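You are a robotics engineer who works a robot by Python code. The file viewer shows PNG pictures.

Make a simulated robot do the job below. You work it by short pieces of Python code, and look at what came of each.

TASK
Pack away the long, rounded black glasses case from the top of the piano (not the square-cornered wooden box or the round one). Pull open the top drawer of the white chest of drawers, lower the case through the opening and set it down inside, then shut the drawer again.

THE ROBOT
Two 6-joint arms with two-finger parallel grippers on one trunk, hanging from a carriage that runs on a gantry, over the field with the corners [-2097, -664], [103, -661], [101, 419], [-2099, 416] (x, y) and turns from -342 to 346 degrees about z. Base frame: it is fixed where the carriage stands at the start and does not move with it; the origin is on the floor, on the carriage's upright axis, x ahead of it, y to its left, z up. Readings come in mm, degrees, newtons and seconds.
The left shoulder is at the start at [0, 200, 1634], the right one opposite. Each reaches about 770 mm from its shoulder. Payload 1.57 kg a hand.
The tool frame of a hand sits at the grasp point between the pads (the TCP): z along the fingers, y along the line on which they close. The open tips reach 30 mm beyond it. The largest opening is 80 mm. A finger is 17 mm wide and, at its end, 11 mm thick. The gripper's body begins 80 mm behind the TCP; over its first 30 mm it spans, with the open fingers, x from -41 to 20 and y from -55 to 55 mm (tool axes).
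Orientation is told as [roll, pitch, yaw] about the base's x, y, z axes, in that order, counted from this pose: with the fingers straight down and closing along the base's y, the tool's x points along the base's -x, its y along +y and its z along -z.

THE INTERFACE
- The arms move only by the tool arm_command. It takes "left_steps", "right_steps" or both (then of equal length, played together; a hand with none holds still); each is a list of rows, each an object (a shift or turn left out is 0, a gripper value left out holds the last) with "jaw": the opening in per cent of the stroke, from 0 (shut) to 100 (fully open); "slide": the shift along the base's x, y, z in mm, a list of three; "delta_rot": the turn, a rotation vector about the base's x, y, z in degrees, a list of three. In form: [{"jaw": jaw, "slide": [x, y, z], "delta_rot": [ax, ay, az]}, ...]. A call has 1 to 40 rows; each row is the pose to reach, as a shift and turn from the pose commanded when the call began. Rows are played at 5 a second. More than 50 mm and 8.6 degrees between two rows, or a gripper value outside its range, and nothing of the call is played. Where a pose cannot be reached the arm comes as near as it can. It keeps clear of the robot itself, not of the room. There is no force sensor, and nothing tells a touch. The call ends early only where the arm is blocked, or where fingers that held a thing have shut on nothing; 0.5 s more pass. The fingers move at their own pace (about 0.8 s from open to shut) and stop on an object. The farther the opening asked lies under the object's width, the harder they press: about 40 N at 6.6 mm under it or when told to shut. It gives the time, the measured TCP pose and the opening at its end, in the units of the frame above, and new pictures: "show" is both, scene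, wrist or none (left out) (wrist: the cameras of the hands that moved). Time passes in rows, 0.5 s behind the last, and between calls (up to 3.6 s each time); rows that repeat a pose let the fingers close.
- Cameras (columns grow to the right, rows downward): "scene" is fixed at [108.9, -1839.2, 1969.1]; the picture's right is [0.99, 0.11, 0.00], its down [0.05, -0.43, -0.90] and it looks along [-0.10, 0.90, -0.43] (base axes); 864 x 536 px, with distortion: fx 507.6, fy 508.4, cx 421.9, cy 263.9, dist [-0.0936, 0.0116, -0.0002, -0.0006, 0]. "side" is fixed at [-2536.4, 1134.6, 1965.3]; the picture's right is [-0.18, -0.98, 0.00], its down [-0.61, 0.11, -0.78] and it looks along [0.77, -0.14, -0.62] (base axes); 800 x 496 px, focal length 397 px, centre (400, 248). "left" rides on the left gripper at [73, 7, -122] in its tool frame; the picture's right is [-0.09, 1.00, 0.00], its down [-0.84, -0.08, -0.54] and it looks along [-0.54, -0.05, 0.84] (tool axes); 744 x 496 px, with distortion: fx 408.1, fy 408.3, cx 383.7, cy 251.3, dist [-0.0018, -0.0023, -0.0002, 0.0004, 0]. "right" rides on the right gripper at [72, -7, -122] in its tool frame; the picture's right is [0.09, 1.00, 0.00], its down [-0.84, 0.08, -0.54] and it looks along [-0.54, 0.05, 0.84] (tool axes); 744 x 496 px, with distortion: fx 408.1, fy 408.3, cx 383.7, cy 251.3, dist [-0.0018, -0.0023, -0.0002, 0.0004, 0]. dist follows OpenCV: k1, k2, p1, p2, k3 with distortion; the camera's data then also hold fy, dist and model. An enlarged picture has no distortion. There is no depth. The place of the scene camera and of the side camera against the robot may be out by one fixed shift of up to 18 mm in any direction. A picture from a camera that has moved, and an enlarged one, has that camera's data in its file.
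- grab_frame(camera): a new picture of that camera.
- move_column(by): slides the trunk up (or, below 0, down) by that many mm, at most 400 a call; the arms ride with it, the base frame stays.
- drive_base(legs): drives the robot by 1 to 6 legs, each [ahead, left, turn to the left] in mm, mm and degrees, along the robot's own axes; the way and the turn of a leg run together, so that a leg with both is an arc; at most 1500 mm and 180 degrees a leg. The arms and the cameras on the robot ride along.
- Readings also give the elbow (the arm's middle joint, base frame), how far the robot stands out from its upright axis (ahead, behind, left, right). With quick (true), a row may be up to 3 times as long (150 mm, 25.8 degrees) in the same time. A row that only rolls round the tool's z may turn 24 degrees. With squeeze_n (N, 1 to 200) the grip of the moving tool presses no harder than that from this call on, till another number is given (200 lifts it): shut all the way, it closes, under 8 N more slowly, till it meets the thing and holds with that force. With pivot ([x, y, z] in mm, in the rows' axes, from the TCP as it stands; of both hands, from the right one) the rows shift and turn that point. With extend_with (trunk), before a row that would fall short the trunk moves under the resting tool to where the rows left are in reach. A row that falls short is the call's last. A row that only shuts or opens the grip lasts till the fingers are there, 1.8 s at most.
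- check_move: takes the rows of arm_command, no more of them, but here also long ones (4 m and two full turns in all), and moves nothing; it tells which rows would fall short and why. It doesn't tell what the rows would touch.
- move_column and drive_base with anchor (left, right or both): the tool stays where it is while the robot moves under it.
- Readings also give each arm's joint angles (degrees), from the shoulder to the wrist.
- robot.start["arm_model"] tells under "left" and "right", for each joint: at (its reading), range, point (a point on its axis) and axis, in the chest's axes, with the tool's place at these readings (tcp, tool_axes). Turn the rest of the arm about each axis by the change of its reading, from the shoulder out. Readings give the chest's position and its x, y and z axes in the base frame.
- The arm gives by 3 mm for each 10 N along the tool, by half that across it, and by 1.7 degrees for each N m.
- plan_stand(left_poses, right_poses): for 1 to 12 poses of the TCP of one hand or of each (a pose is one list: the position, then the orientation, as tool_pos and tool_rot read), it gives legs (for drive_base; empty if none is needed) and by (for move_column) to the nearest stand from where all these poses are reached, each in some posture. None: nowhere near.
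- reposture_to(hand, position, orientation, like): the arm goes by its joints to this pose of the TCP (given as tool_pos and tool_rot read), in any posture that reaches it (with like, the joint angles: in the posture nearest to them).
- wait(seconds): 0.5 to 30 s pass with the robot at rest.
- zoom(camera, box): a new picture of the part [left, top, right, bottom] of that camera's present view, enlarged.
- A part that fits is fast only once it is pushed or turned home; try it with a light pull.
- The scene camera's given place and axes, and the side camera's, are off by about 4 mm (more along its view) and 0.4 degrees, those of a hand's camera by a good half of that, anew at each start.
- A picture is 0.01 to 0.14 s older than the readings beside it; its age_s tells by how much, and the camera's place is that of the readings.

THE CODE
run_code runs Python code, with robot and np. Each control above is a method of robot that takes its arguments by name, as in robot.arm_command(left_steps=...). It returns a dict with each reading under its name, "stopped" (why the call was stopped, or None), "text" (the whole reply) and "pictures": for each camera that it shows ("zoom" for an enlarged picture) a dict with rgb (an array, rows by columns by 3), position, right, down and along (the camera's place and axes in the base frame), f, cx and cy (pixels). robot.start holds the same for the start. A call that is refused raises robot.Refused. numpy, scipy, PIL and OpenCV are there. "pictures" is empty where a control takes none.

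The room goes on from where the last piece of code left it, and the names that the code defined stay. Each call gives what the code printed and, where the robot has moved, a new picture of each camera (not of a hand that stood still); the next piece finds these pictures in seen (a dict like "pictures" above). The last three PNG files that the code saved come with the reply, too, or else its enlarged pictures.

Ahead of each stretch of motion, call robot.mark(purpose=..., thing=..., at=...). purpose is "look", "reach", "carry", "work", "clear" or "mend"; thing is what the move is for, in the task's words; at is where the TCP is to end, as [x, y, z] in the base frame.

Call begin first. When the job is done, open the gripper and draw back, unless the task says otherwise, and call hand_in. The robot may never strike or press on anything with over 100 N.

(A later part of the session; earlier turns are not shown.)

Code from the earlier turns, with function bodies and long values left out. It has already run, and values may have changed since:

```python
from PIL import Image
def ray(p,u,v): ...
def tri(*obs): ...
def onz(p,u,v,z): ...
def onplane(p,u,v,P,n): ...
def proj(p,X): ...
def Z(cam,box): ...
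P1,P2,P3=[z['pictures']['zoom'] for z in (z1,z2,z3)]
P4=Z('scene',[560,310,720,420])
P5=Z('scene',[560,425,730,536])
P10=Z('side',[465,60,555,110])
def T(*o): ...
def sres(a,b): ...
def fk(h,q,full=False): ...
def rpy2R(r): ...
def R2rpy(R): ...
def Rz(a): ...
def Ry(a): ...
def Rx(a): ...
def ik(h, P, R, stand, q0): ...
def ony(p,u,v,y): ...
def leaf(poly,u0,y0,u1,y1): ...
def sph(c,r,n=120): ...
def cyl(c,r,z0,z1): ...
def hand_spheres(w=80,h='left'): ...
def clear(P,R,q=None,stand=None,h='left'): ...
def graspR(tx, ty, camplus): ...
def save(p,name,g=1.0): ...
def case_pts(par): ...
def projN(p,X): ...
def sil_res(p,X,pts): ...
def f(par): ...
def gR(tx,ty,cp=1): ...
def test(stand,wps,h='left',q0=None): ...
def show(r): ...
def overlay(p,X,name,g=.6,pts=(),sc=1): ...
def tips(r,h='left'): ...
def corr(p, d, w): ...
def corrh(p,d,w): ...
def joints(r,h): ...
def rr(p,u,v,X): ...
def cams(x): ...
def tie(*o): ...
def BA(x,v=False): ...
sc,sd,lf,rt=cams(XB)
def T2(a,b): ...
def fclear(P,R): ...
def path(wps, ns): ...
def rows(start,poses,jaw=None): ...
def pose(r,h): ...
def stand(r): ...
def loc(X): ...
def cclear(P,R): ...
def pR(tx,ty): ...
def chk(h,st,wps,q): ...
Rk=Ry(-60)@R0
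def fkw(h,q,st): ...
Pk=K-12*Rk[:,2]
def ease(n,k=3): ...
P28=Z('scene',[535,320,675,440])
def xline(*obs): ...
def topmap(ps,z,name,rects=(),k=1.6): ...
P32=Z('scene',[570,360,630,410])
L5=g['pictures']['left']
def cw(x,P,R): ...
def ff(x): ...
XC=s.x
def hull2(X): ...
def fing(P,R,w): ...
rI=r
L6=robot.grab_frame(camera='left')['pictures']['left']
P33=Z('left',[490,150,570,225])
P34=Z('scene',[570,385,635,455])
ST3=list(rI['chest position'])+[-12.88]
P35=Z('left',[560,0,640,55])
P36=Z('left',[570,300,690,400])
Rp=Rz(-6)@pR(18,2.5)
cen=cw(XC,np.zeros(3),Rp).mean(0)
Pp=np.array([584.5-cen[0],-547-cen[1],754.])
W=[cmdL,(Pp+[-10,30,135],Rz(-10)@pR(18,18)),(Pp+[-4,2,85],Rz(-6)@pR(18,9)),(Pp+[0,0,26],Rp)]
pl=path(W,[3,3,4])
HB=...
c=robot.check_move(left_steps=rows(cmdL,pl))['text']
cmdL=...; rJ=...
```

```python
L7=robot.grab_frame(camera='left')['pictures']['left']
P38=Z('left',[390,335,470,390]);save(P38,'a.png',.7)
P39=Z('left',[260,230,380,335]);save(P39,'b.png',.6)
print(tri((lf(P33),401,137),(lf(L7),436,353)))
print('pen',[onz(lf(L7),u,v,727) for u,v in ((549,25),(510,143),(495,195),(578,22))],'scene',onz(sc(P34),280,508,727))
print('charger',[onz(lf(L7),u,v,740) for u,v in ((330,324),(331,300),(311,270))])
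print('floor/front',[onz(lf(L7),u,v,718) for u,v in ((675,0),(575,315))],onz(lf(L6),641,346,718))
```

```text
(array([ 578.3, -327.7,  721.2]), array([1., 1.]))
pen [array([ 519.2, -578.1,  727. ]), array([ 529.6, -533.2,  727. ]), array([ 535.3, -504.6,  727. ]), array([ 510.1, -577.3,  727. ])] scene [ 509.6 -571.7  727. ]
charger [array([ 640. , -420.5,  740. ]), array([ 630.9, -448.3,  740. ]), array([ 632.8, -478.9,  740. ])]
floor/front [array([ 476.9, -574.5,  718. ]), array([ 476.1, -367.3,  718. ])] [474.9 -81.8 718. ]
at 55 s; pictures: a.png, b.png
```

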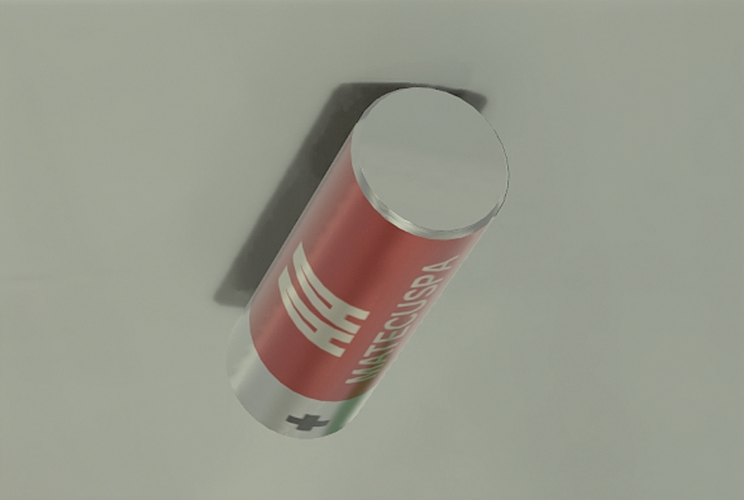

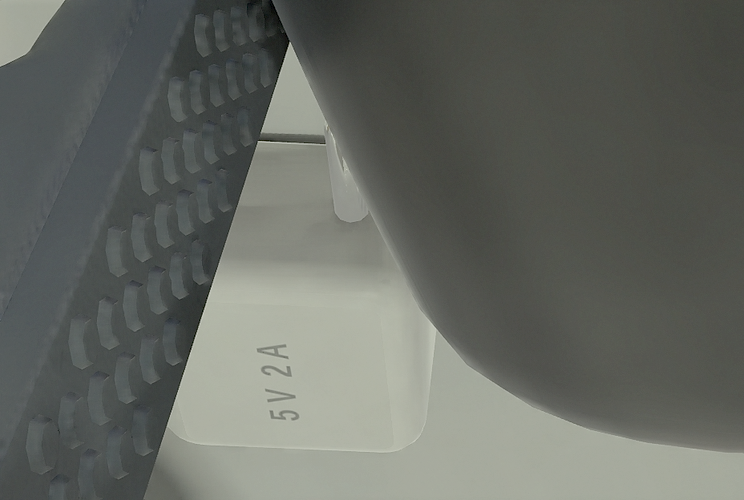

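```python
a,e=tri((lf(P33),401,137),(lf(P38),430,162));print(a,e)
print(tri((lf(P33),281,410),(lf(P38),307,423)))
o=lf(P38)['position'];print('dia',np.linalg.norm(a-o)*np.linalg.norm(ray(lf(P38),353,140)[1]-ray(lf(P38),509,187)[1]))
print('case bottom now',cw(XC,*pose(rJ,'left'))[:,2].min())
chk('left',ST3,[(Pp,Rp),(Pp-[0,0,3],Rp),(Pp-[0,0,7],Rp)],rJ['left_joint angles']);
```

```text
[ 578.1 -327.6  721.1] [0.8 0.8]
(array([ 594.6, -286.1,  728.3]), array([0.8, 0.8]))
dia 14.516909169956362
case bottom now 740.1288809452171
left [ 581.9 -536.9  754. ] [-10.3  46.2   0.   32.2 161.9  82.  -69.3] 0.0 2.1 elbow [ 331.  -459.8 1047.4]
left [ 581.9 -536.9  751. ] [-10.3  46.9   0.   30.  161.8  80.6 -68.8] 0.0 2.2 elbow [ 333.1 -460.2 1050.3]
left [ 581.9 -536.9  747. ] [-10.3  48.1   0.   26.5 161.7  78.3 -68.1] 0.0 2.3 elbow [ 336.8 -460.9 1055.4]
at 55 s; pictures: none, as the robot has not moved
```

```python
Pd=Pp.copy();Pd[2]=749;Pd[0]+=1
pl=[(cmdL[0]+(Pd-cmdL[0])*t,Rp) for t in (.3,.62,.86,1)]
robot.mark(purpose='carry',thing='black glasses case',at=[float(v) for v in Pd])
r=robot.arm_command(left_steps=rows(cmdL,pl));print(r['text']);cmdL=pl[-1];rK=r
P40=Z('scene',[575,425,640,480]);save(P40,'a.png',.7)
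```

```text
clock: 56.4
left_tool_pos: [583.0, -539.1, 753.5]
left_tool_rot: [-3.1, -18.0, 84.9]
left_gripper_width: 60.0
left_joint angles: [-10.5, 47.0, 0.0, 30.0, 161.7, 80.2, -68.7]
left_elbow: [361.4, -517.8, 1054.5]
right_tool_pos: [405.9, -698.0, 779.5]
right_tool_rot: [-0.5, -60.4, 0.2]
right_gripper_width: 34.1
right_joint angles: [-48.0, -12.9, 0.0, 100.9, -47.1, -43.7, 57.2]
right_elbow: [18.8, -829.1, 931.6]
left joints allow a turn about the tool's z of: [100.0, -240.0]
trunk travel left (down, up): [-233.0, 403.0]
robot x, y, heading: [90.0, -616.1, -12.6]
stands out: [507.0, 94.0, 273.0, 289.0]
chest position: [92.8, -615.6, 1233.0]
chest axes: [[0.9749, -0.2225, 0.0], [0.2225, 0.9749, 0.0001], [-0.0001, -0.0001, 1.0]]
at 56 s; pictures: scene, left, side, a.png
```

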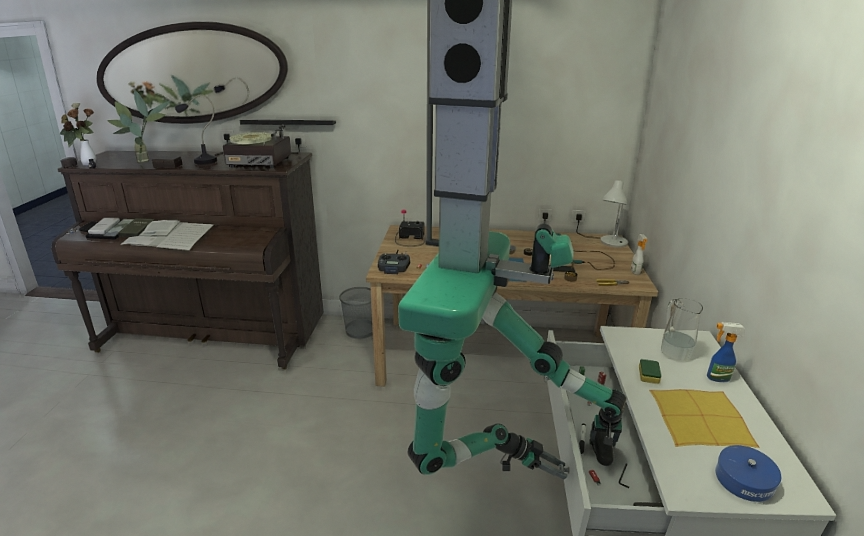

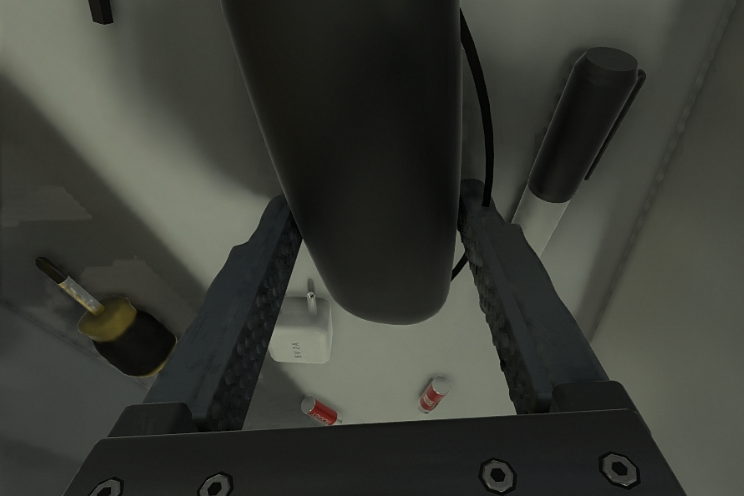

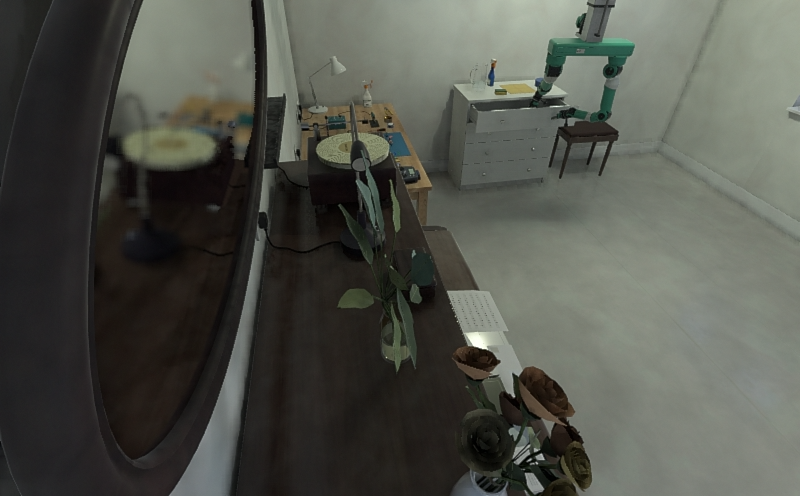

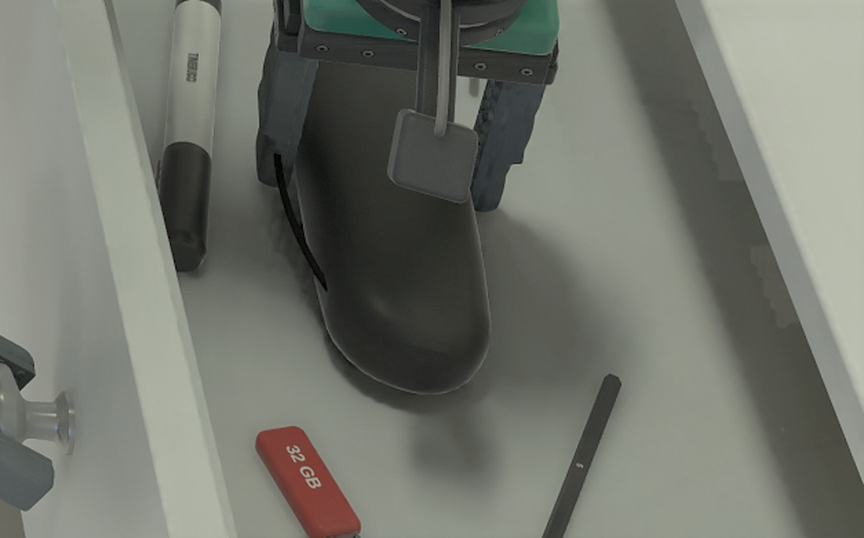

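```python
Pr=Pd+[0,-1,3.5]
W=[(Pr,Rp),(Pr+[-1,0,42],Rp),(Pr+[-8,8,100],Rz(-6)@pR(18,11)),(Pr+[-28,40,160],Rz(-9)@pR(18,22)),(Pr+[-50,80,190],Rz(-12)@pR(18.5,31))]
pl=[(Pr,Rp)]*3+path(W,[3,2,2,2])
c=robot.check_move(left_steps=rows(cmdL,pl,90))['text'];print(c)
if c.startswith('every'):
    robot.mark(purpose='clear',thing='black glasses case',at=[float(v) for v in pl[-1][0]])
    r=robot.arm_command(left_steps=rows(cmdL,pl[1:],[None]+[90]*4+[100]*6));print(r['text']);cmdL=pl[-1];rL=r
    P41=Z('scene',[545,350,675,510]);save(P41,'a.png',.8)
```

```text
every row is in reach
clock: 59.4
left_tool_pos: [532.0, -455.9, 941.8]
left_tool_rot: [-32.6, -15.9, 87.9]
left_gripper_width: 79.9
left_joint angles: [-4.1, 16.9, 0.0, 127.4, 157.0, 112.8, -94.9]
left_elbow: [251.4, -454.3, 953.9]
right_tool_pos: [406.3, -698.1, 779.5]
right_tool_rot: [-0.2, -60.1, 0.1]
right_gripper_width: 34.1
right_joint angles: [-47.8, -13.0, 0.0, 101.0, -46.6, -43.4, 56.7]
right_elbow: [18.0, -830.6, 931.5]
left joints allow a turn about the tool's z of: [70.0, -260.0]
trunk travel left (down, up): [-233.0, 403.0]
robot x, y, heading: [90.1, -616.2, -12.6]
stands out: [453.0, 94.0, 271.0, 289.0]
chest position: [93.0, -615.9, 1232.7]
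chest axes: [[0.9749, -0.2225, 0.0002], [0.2225, 0.9749, -0.0001], [-0.0002, 0.0002, 1.0]]
at 59 s; pictures: scene, left, side, a.png
```

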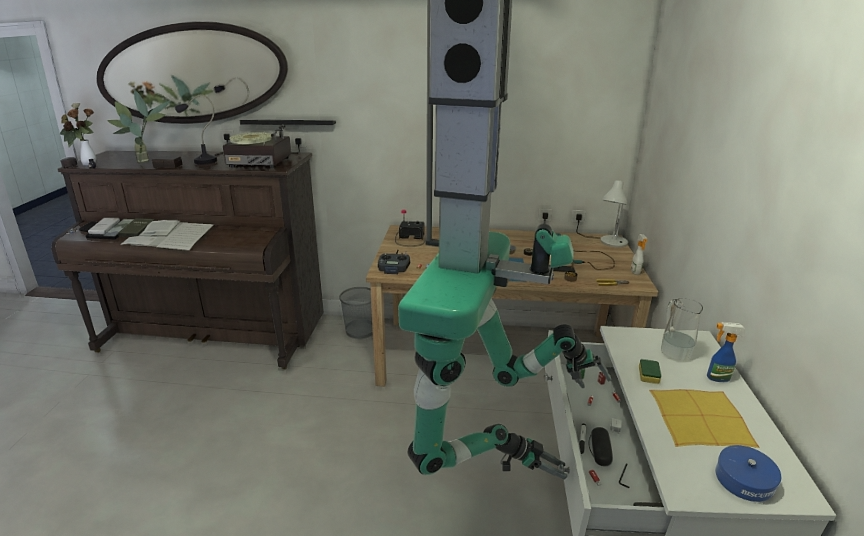

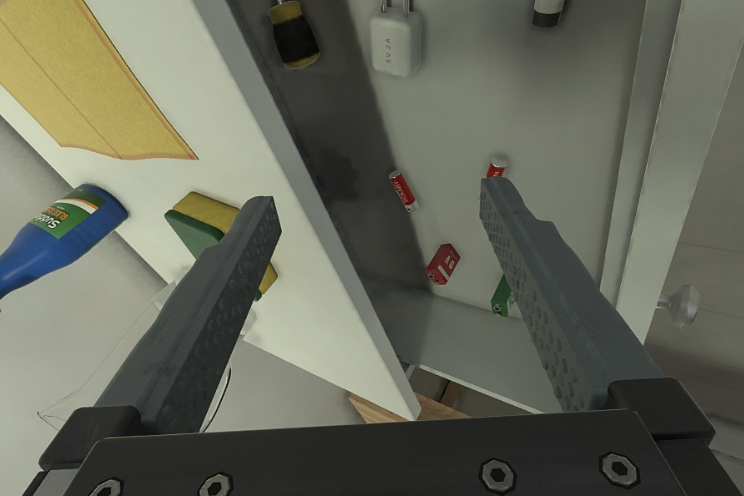

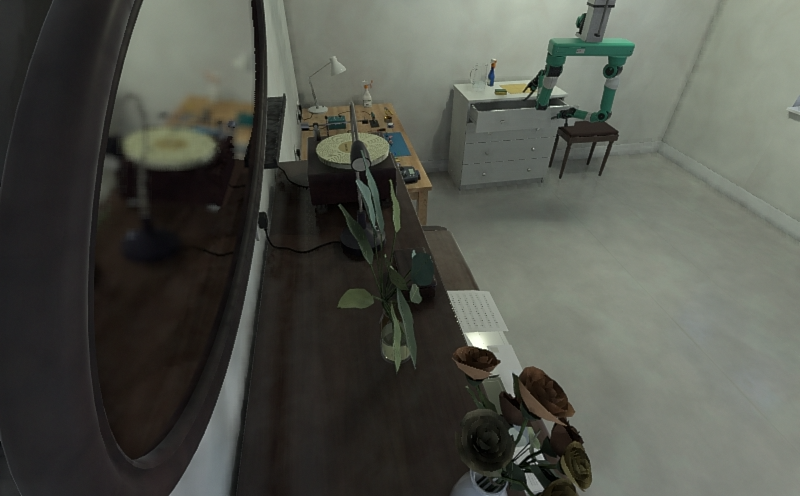

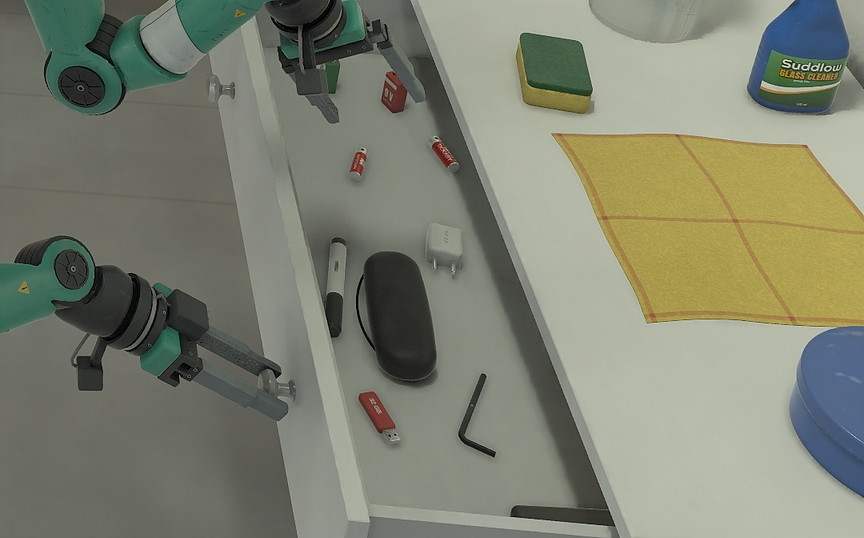

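```python
cmdR=pose(rL,'right')
steps=np.array([4,9,15,20,22,22,22,22,22,20,16,12,8,6,4,2.5]);t=np.cumsum(steps)/steps.sum()
goal=np.array([632.3,-697.6,778.5])
pr=[(cmdR[0]+(goal-cmdR[0])*s,cmdR[1]) for s in t]
c=robot.check_move(right_steps=rows(cmdR,pr))['text'];print(c)
if c.startswith('every'):
    robot.mark(purpose='work',thing='top drawer',at=[float(v) for v in goal])
    r=robot.arm_command(right_steps=rows(cmdR,pr));print(r['text']);cmdR=pr[-1];rM=r
    P42=Z('scene',[560,425,730,536]);Image.fromarray(np.vstack([P5['rgb'][150:],P42['rgb'][150:]])).save('a.png')
```

```text
every row is in reach
clock: 62.9
left_tool_pos: [531.5, -458.0, 941.8]
left_tool_rot: [-32.5, -16.1, 88.1]
left_gripper_width: 79.9
left_joint angles: [-4.2, 16.9, 0.0, 127.2, 156.7, 112.8, -94.8]
left_elbow: [248.6, -455.6, 955.9]
right_tool_pos: [629.4, -696.9, 776.7]
right_tool_rot: [-0.3, -60.6, 0.2]
right_gripper_width: 34.1
right_joint angles: [-29.4, 32.8, 0.0, 38.1, -52.6, -18.3, 59.3]
right_elbow: [232.0, -756.3, 997.3]
right joints allow a turn about the tool's z of: [110.0, -230.0]
trunk travel left (down, up): [-233.0, 403.0]
robot x, y, heading: [89.9, -616.1, -12.6]
stands out: [577.0, 94.0, 270.0, 286.0]
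chest position: [91.0, -615.8, 1234.9]
chest axes: [[0.9749, -0.2227, -0.0009], [0.2227, 0.9749, -0.0008], [0.001, 0.0006, 1.0]]
at 63 s; pictures: scene, right, side, a.png
```

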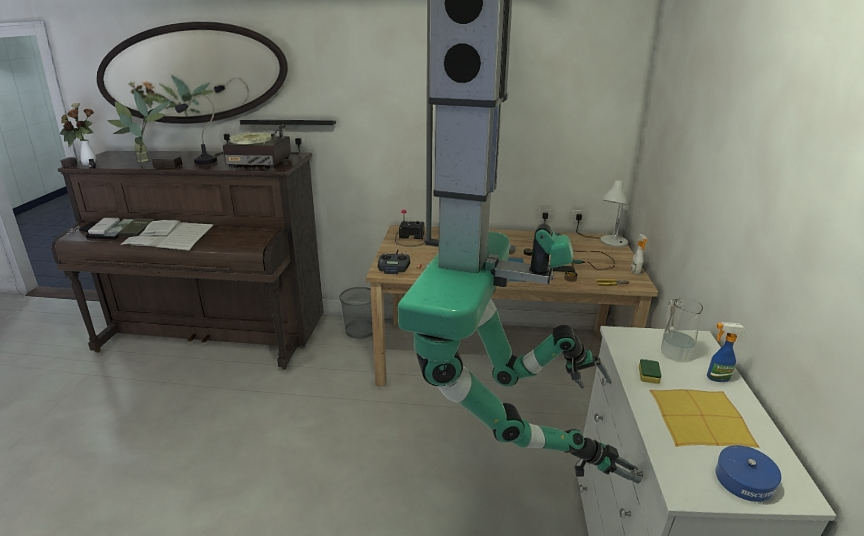

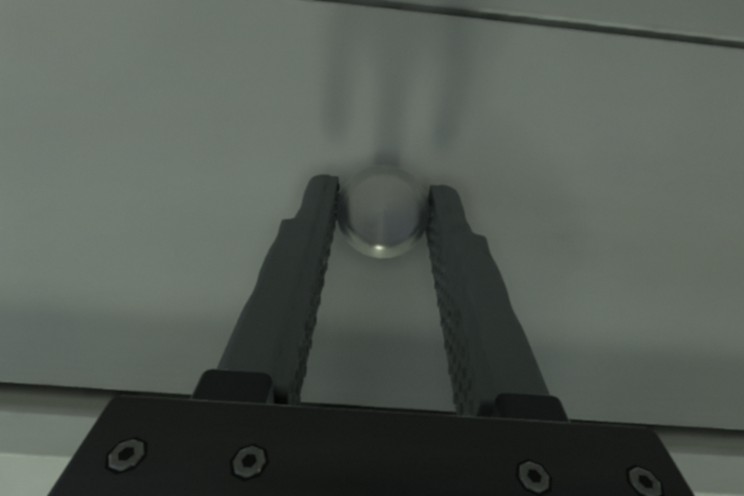

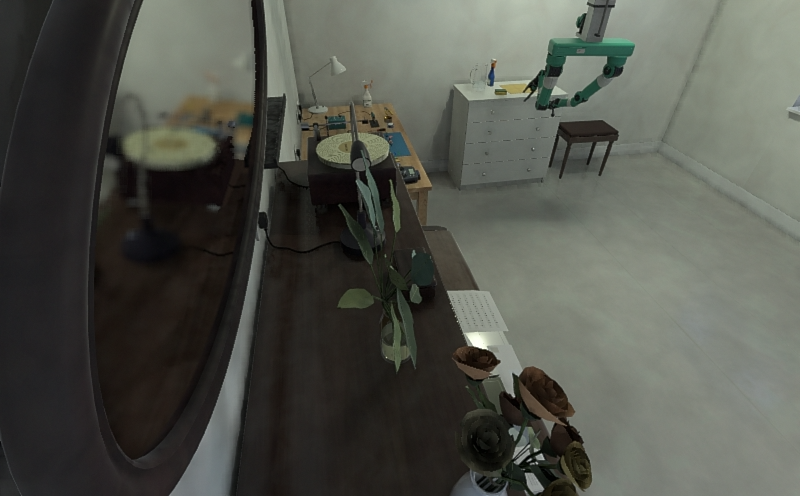

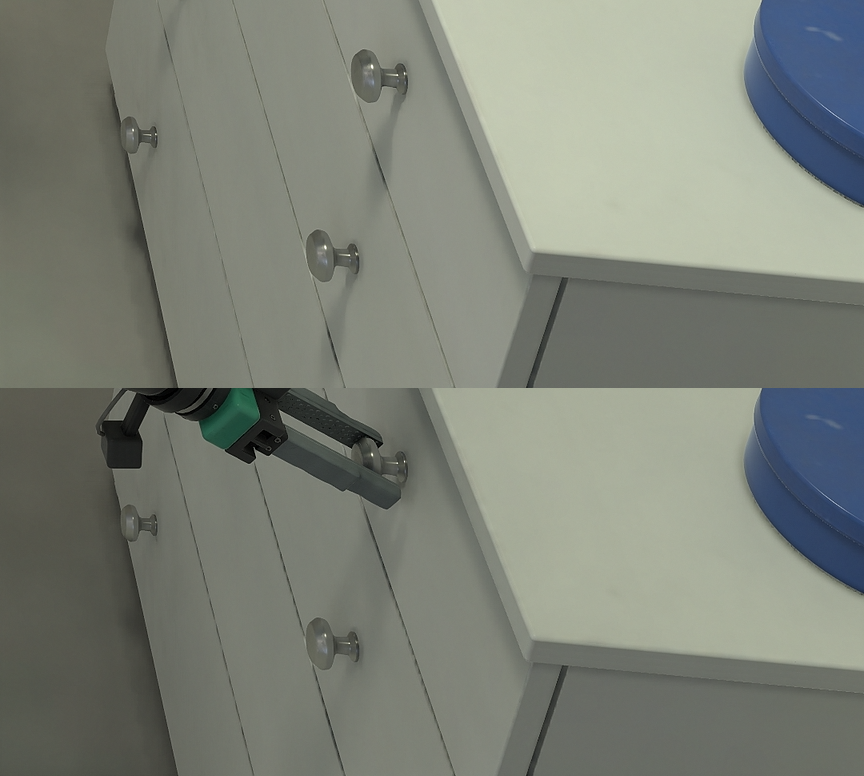

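```python
P0=cmdR[0]
pr=[(P0+d,cmdR[1]) for d in (np.zeros(3),np.array([-12,0,2.]),np.array([-42,0,8.]),np.array([-80,0,15.]),np.array([-112,0,20.]),np.array([-128,0,22.]))]
robot.mark(purpose='clear',thing='top drawer knob',at=[float(v) for v in pr[-1][0]])
r=robot.arm_command(right_steps=rows(cmdR,pr,100));print(r['text'])
P42=Z('scene',[560,425,730,536]);Image.fromarray(np.vstack([P5['rgb'][150:],P42['rgb'][150:]])).save('a.png')
P43=Z('scene',[50,90,210,190]);Image.fromarray(np.vstack([P1['rgb'][:450],P43['rgb'][:450]])).save('b.png')
```

```text
clock: 65.0
left_tool_pos: [532.3, -457.3, 944.0]
left_tool_rot: [-32.5, -16.1, 88.1]
left_gripper_width: 79.9
left_joint angles: [-4.2, 17.0, 0.0, 127.2, 156.8, 112.9, -94.8]
left_elbow: [251.5, -455.6, 957.0]
right_tool_pos: [503.3, -695.2, 800.4]
right_tool_rot: [-0.2, -60.2, 0.0]
right_gripper_width: 80.2
right_joint angles: [-36.6, 2.8, 0.0, 90.2, -33.2, -40.0, 38.9]
right_elbow: [94.0, -790.5, 932.8]
right joints allow a turn about the tool's z of: [130.0, -210.0]
trunk travel left (down, up): [-233.0, 403.0]
robot x, y, heading: [90.1, -616.1, -12.6]
stands out: [459.0, 94.0, 271.0, 288.0]
chest position: [92.9, -615.1, 1234.3]
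chest axes: [[0.9749, -0.2225, -0.0001], [0.2225, 0.9749, 0.0], [0.0001, 0.0, 1.0]]
at 65 s; pictures: scene, right, side, a.png, b.png
```

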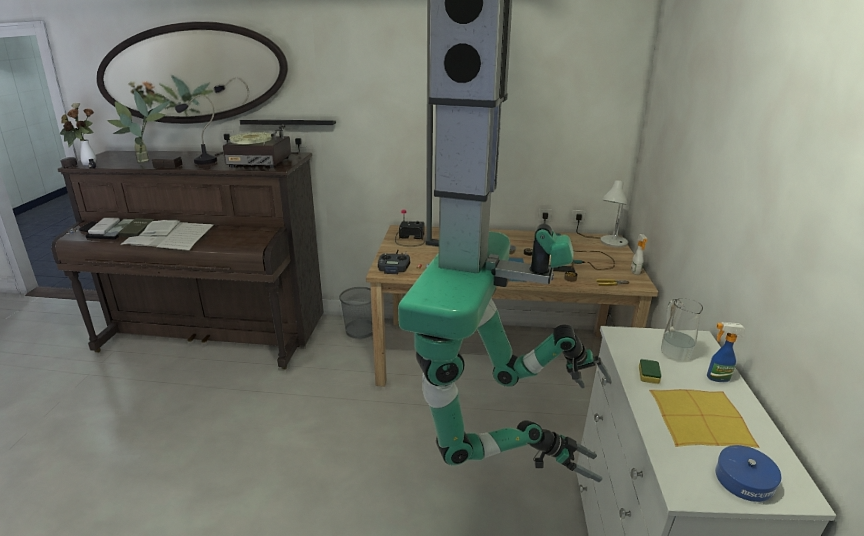

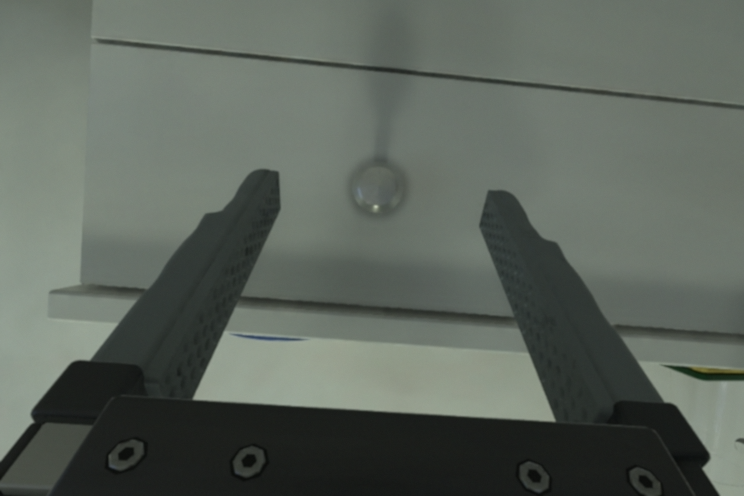

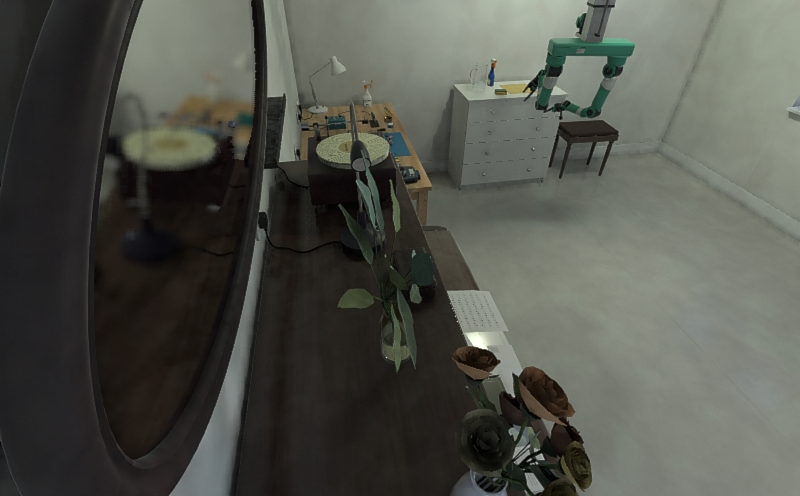

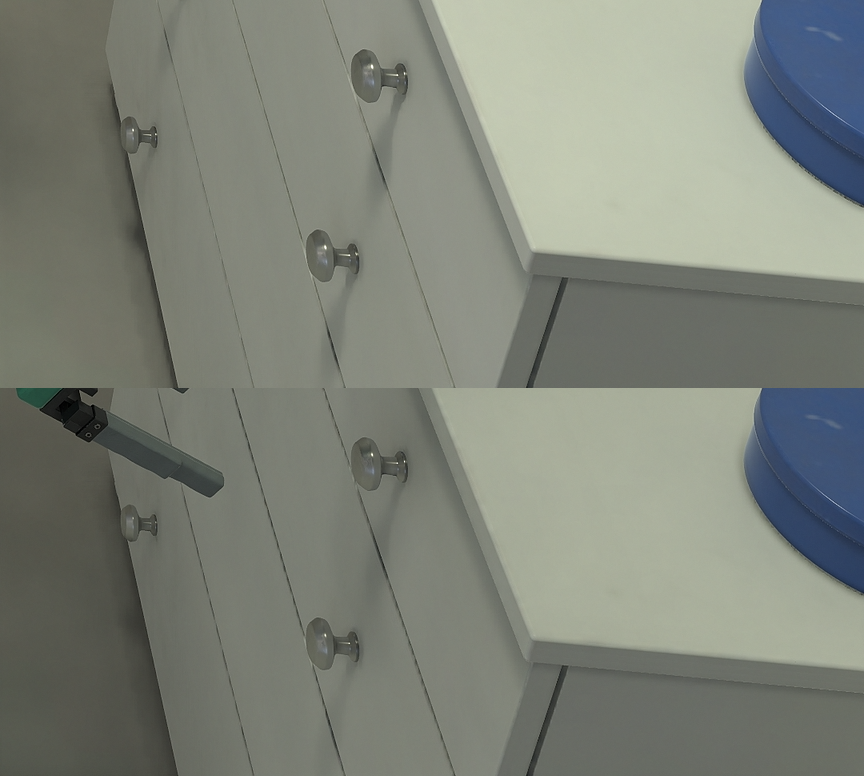

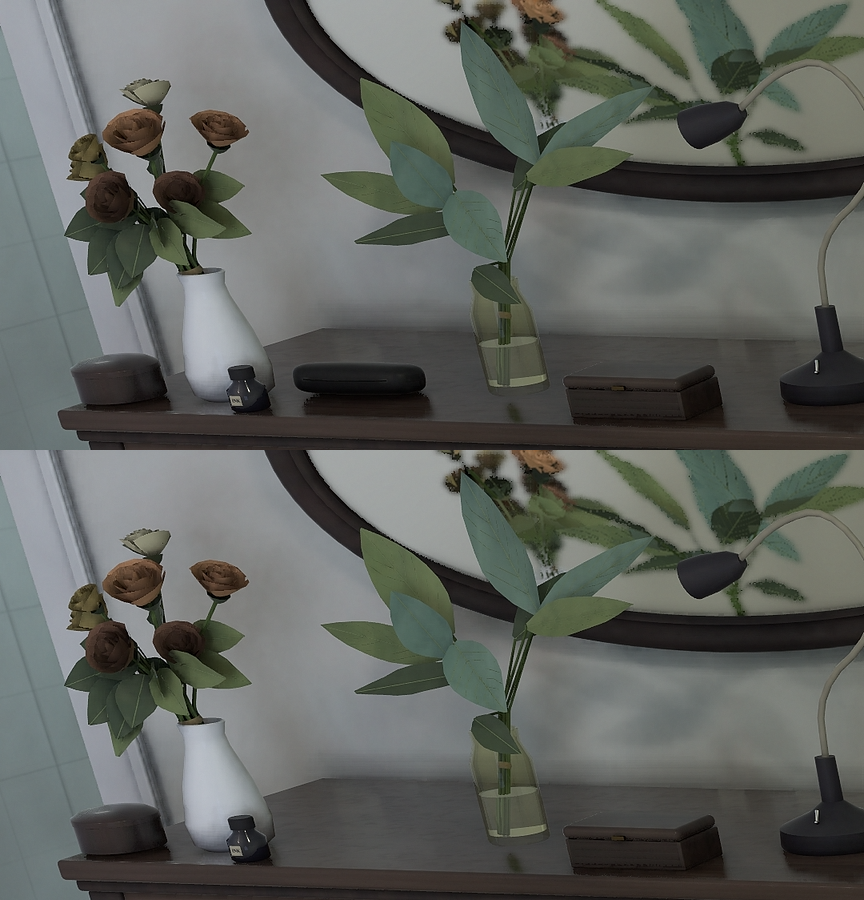

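Request:
hand_in()

```text
Handed in.
```

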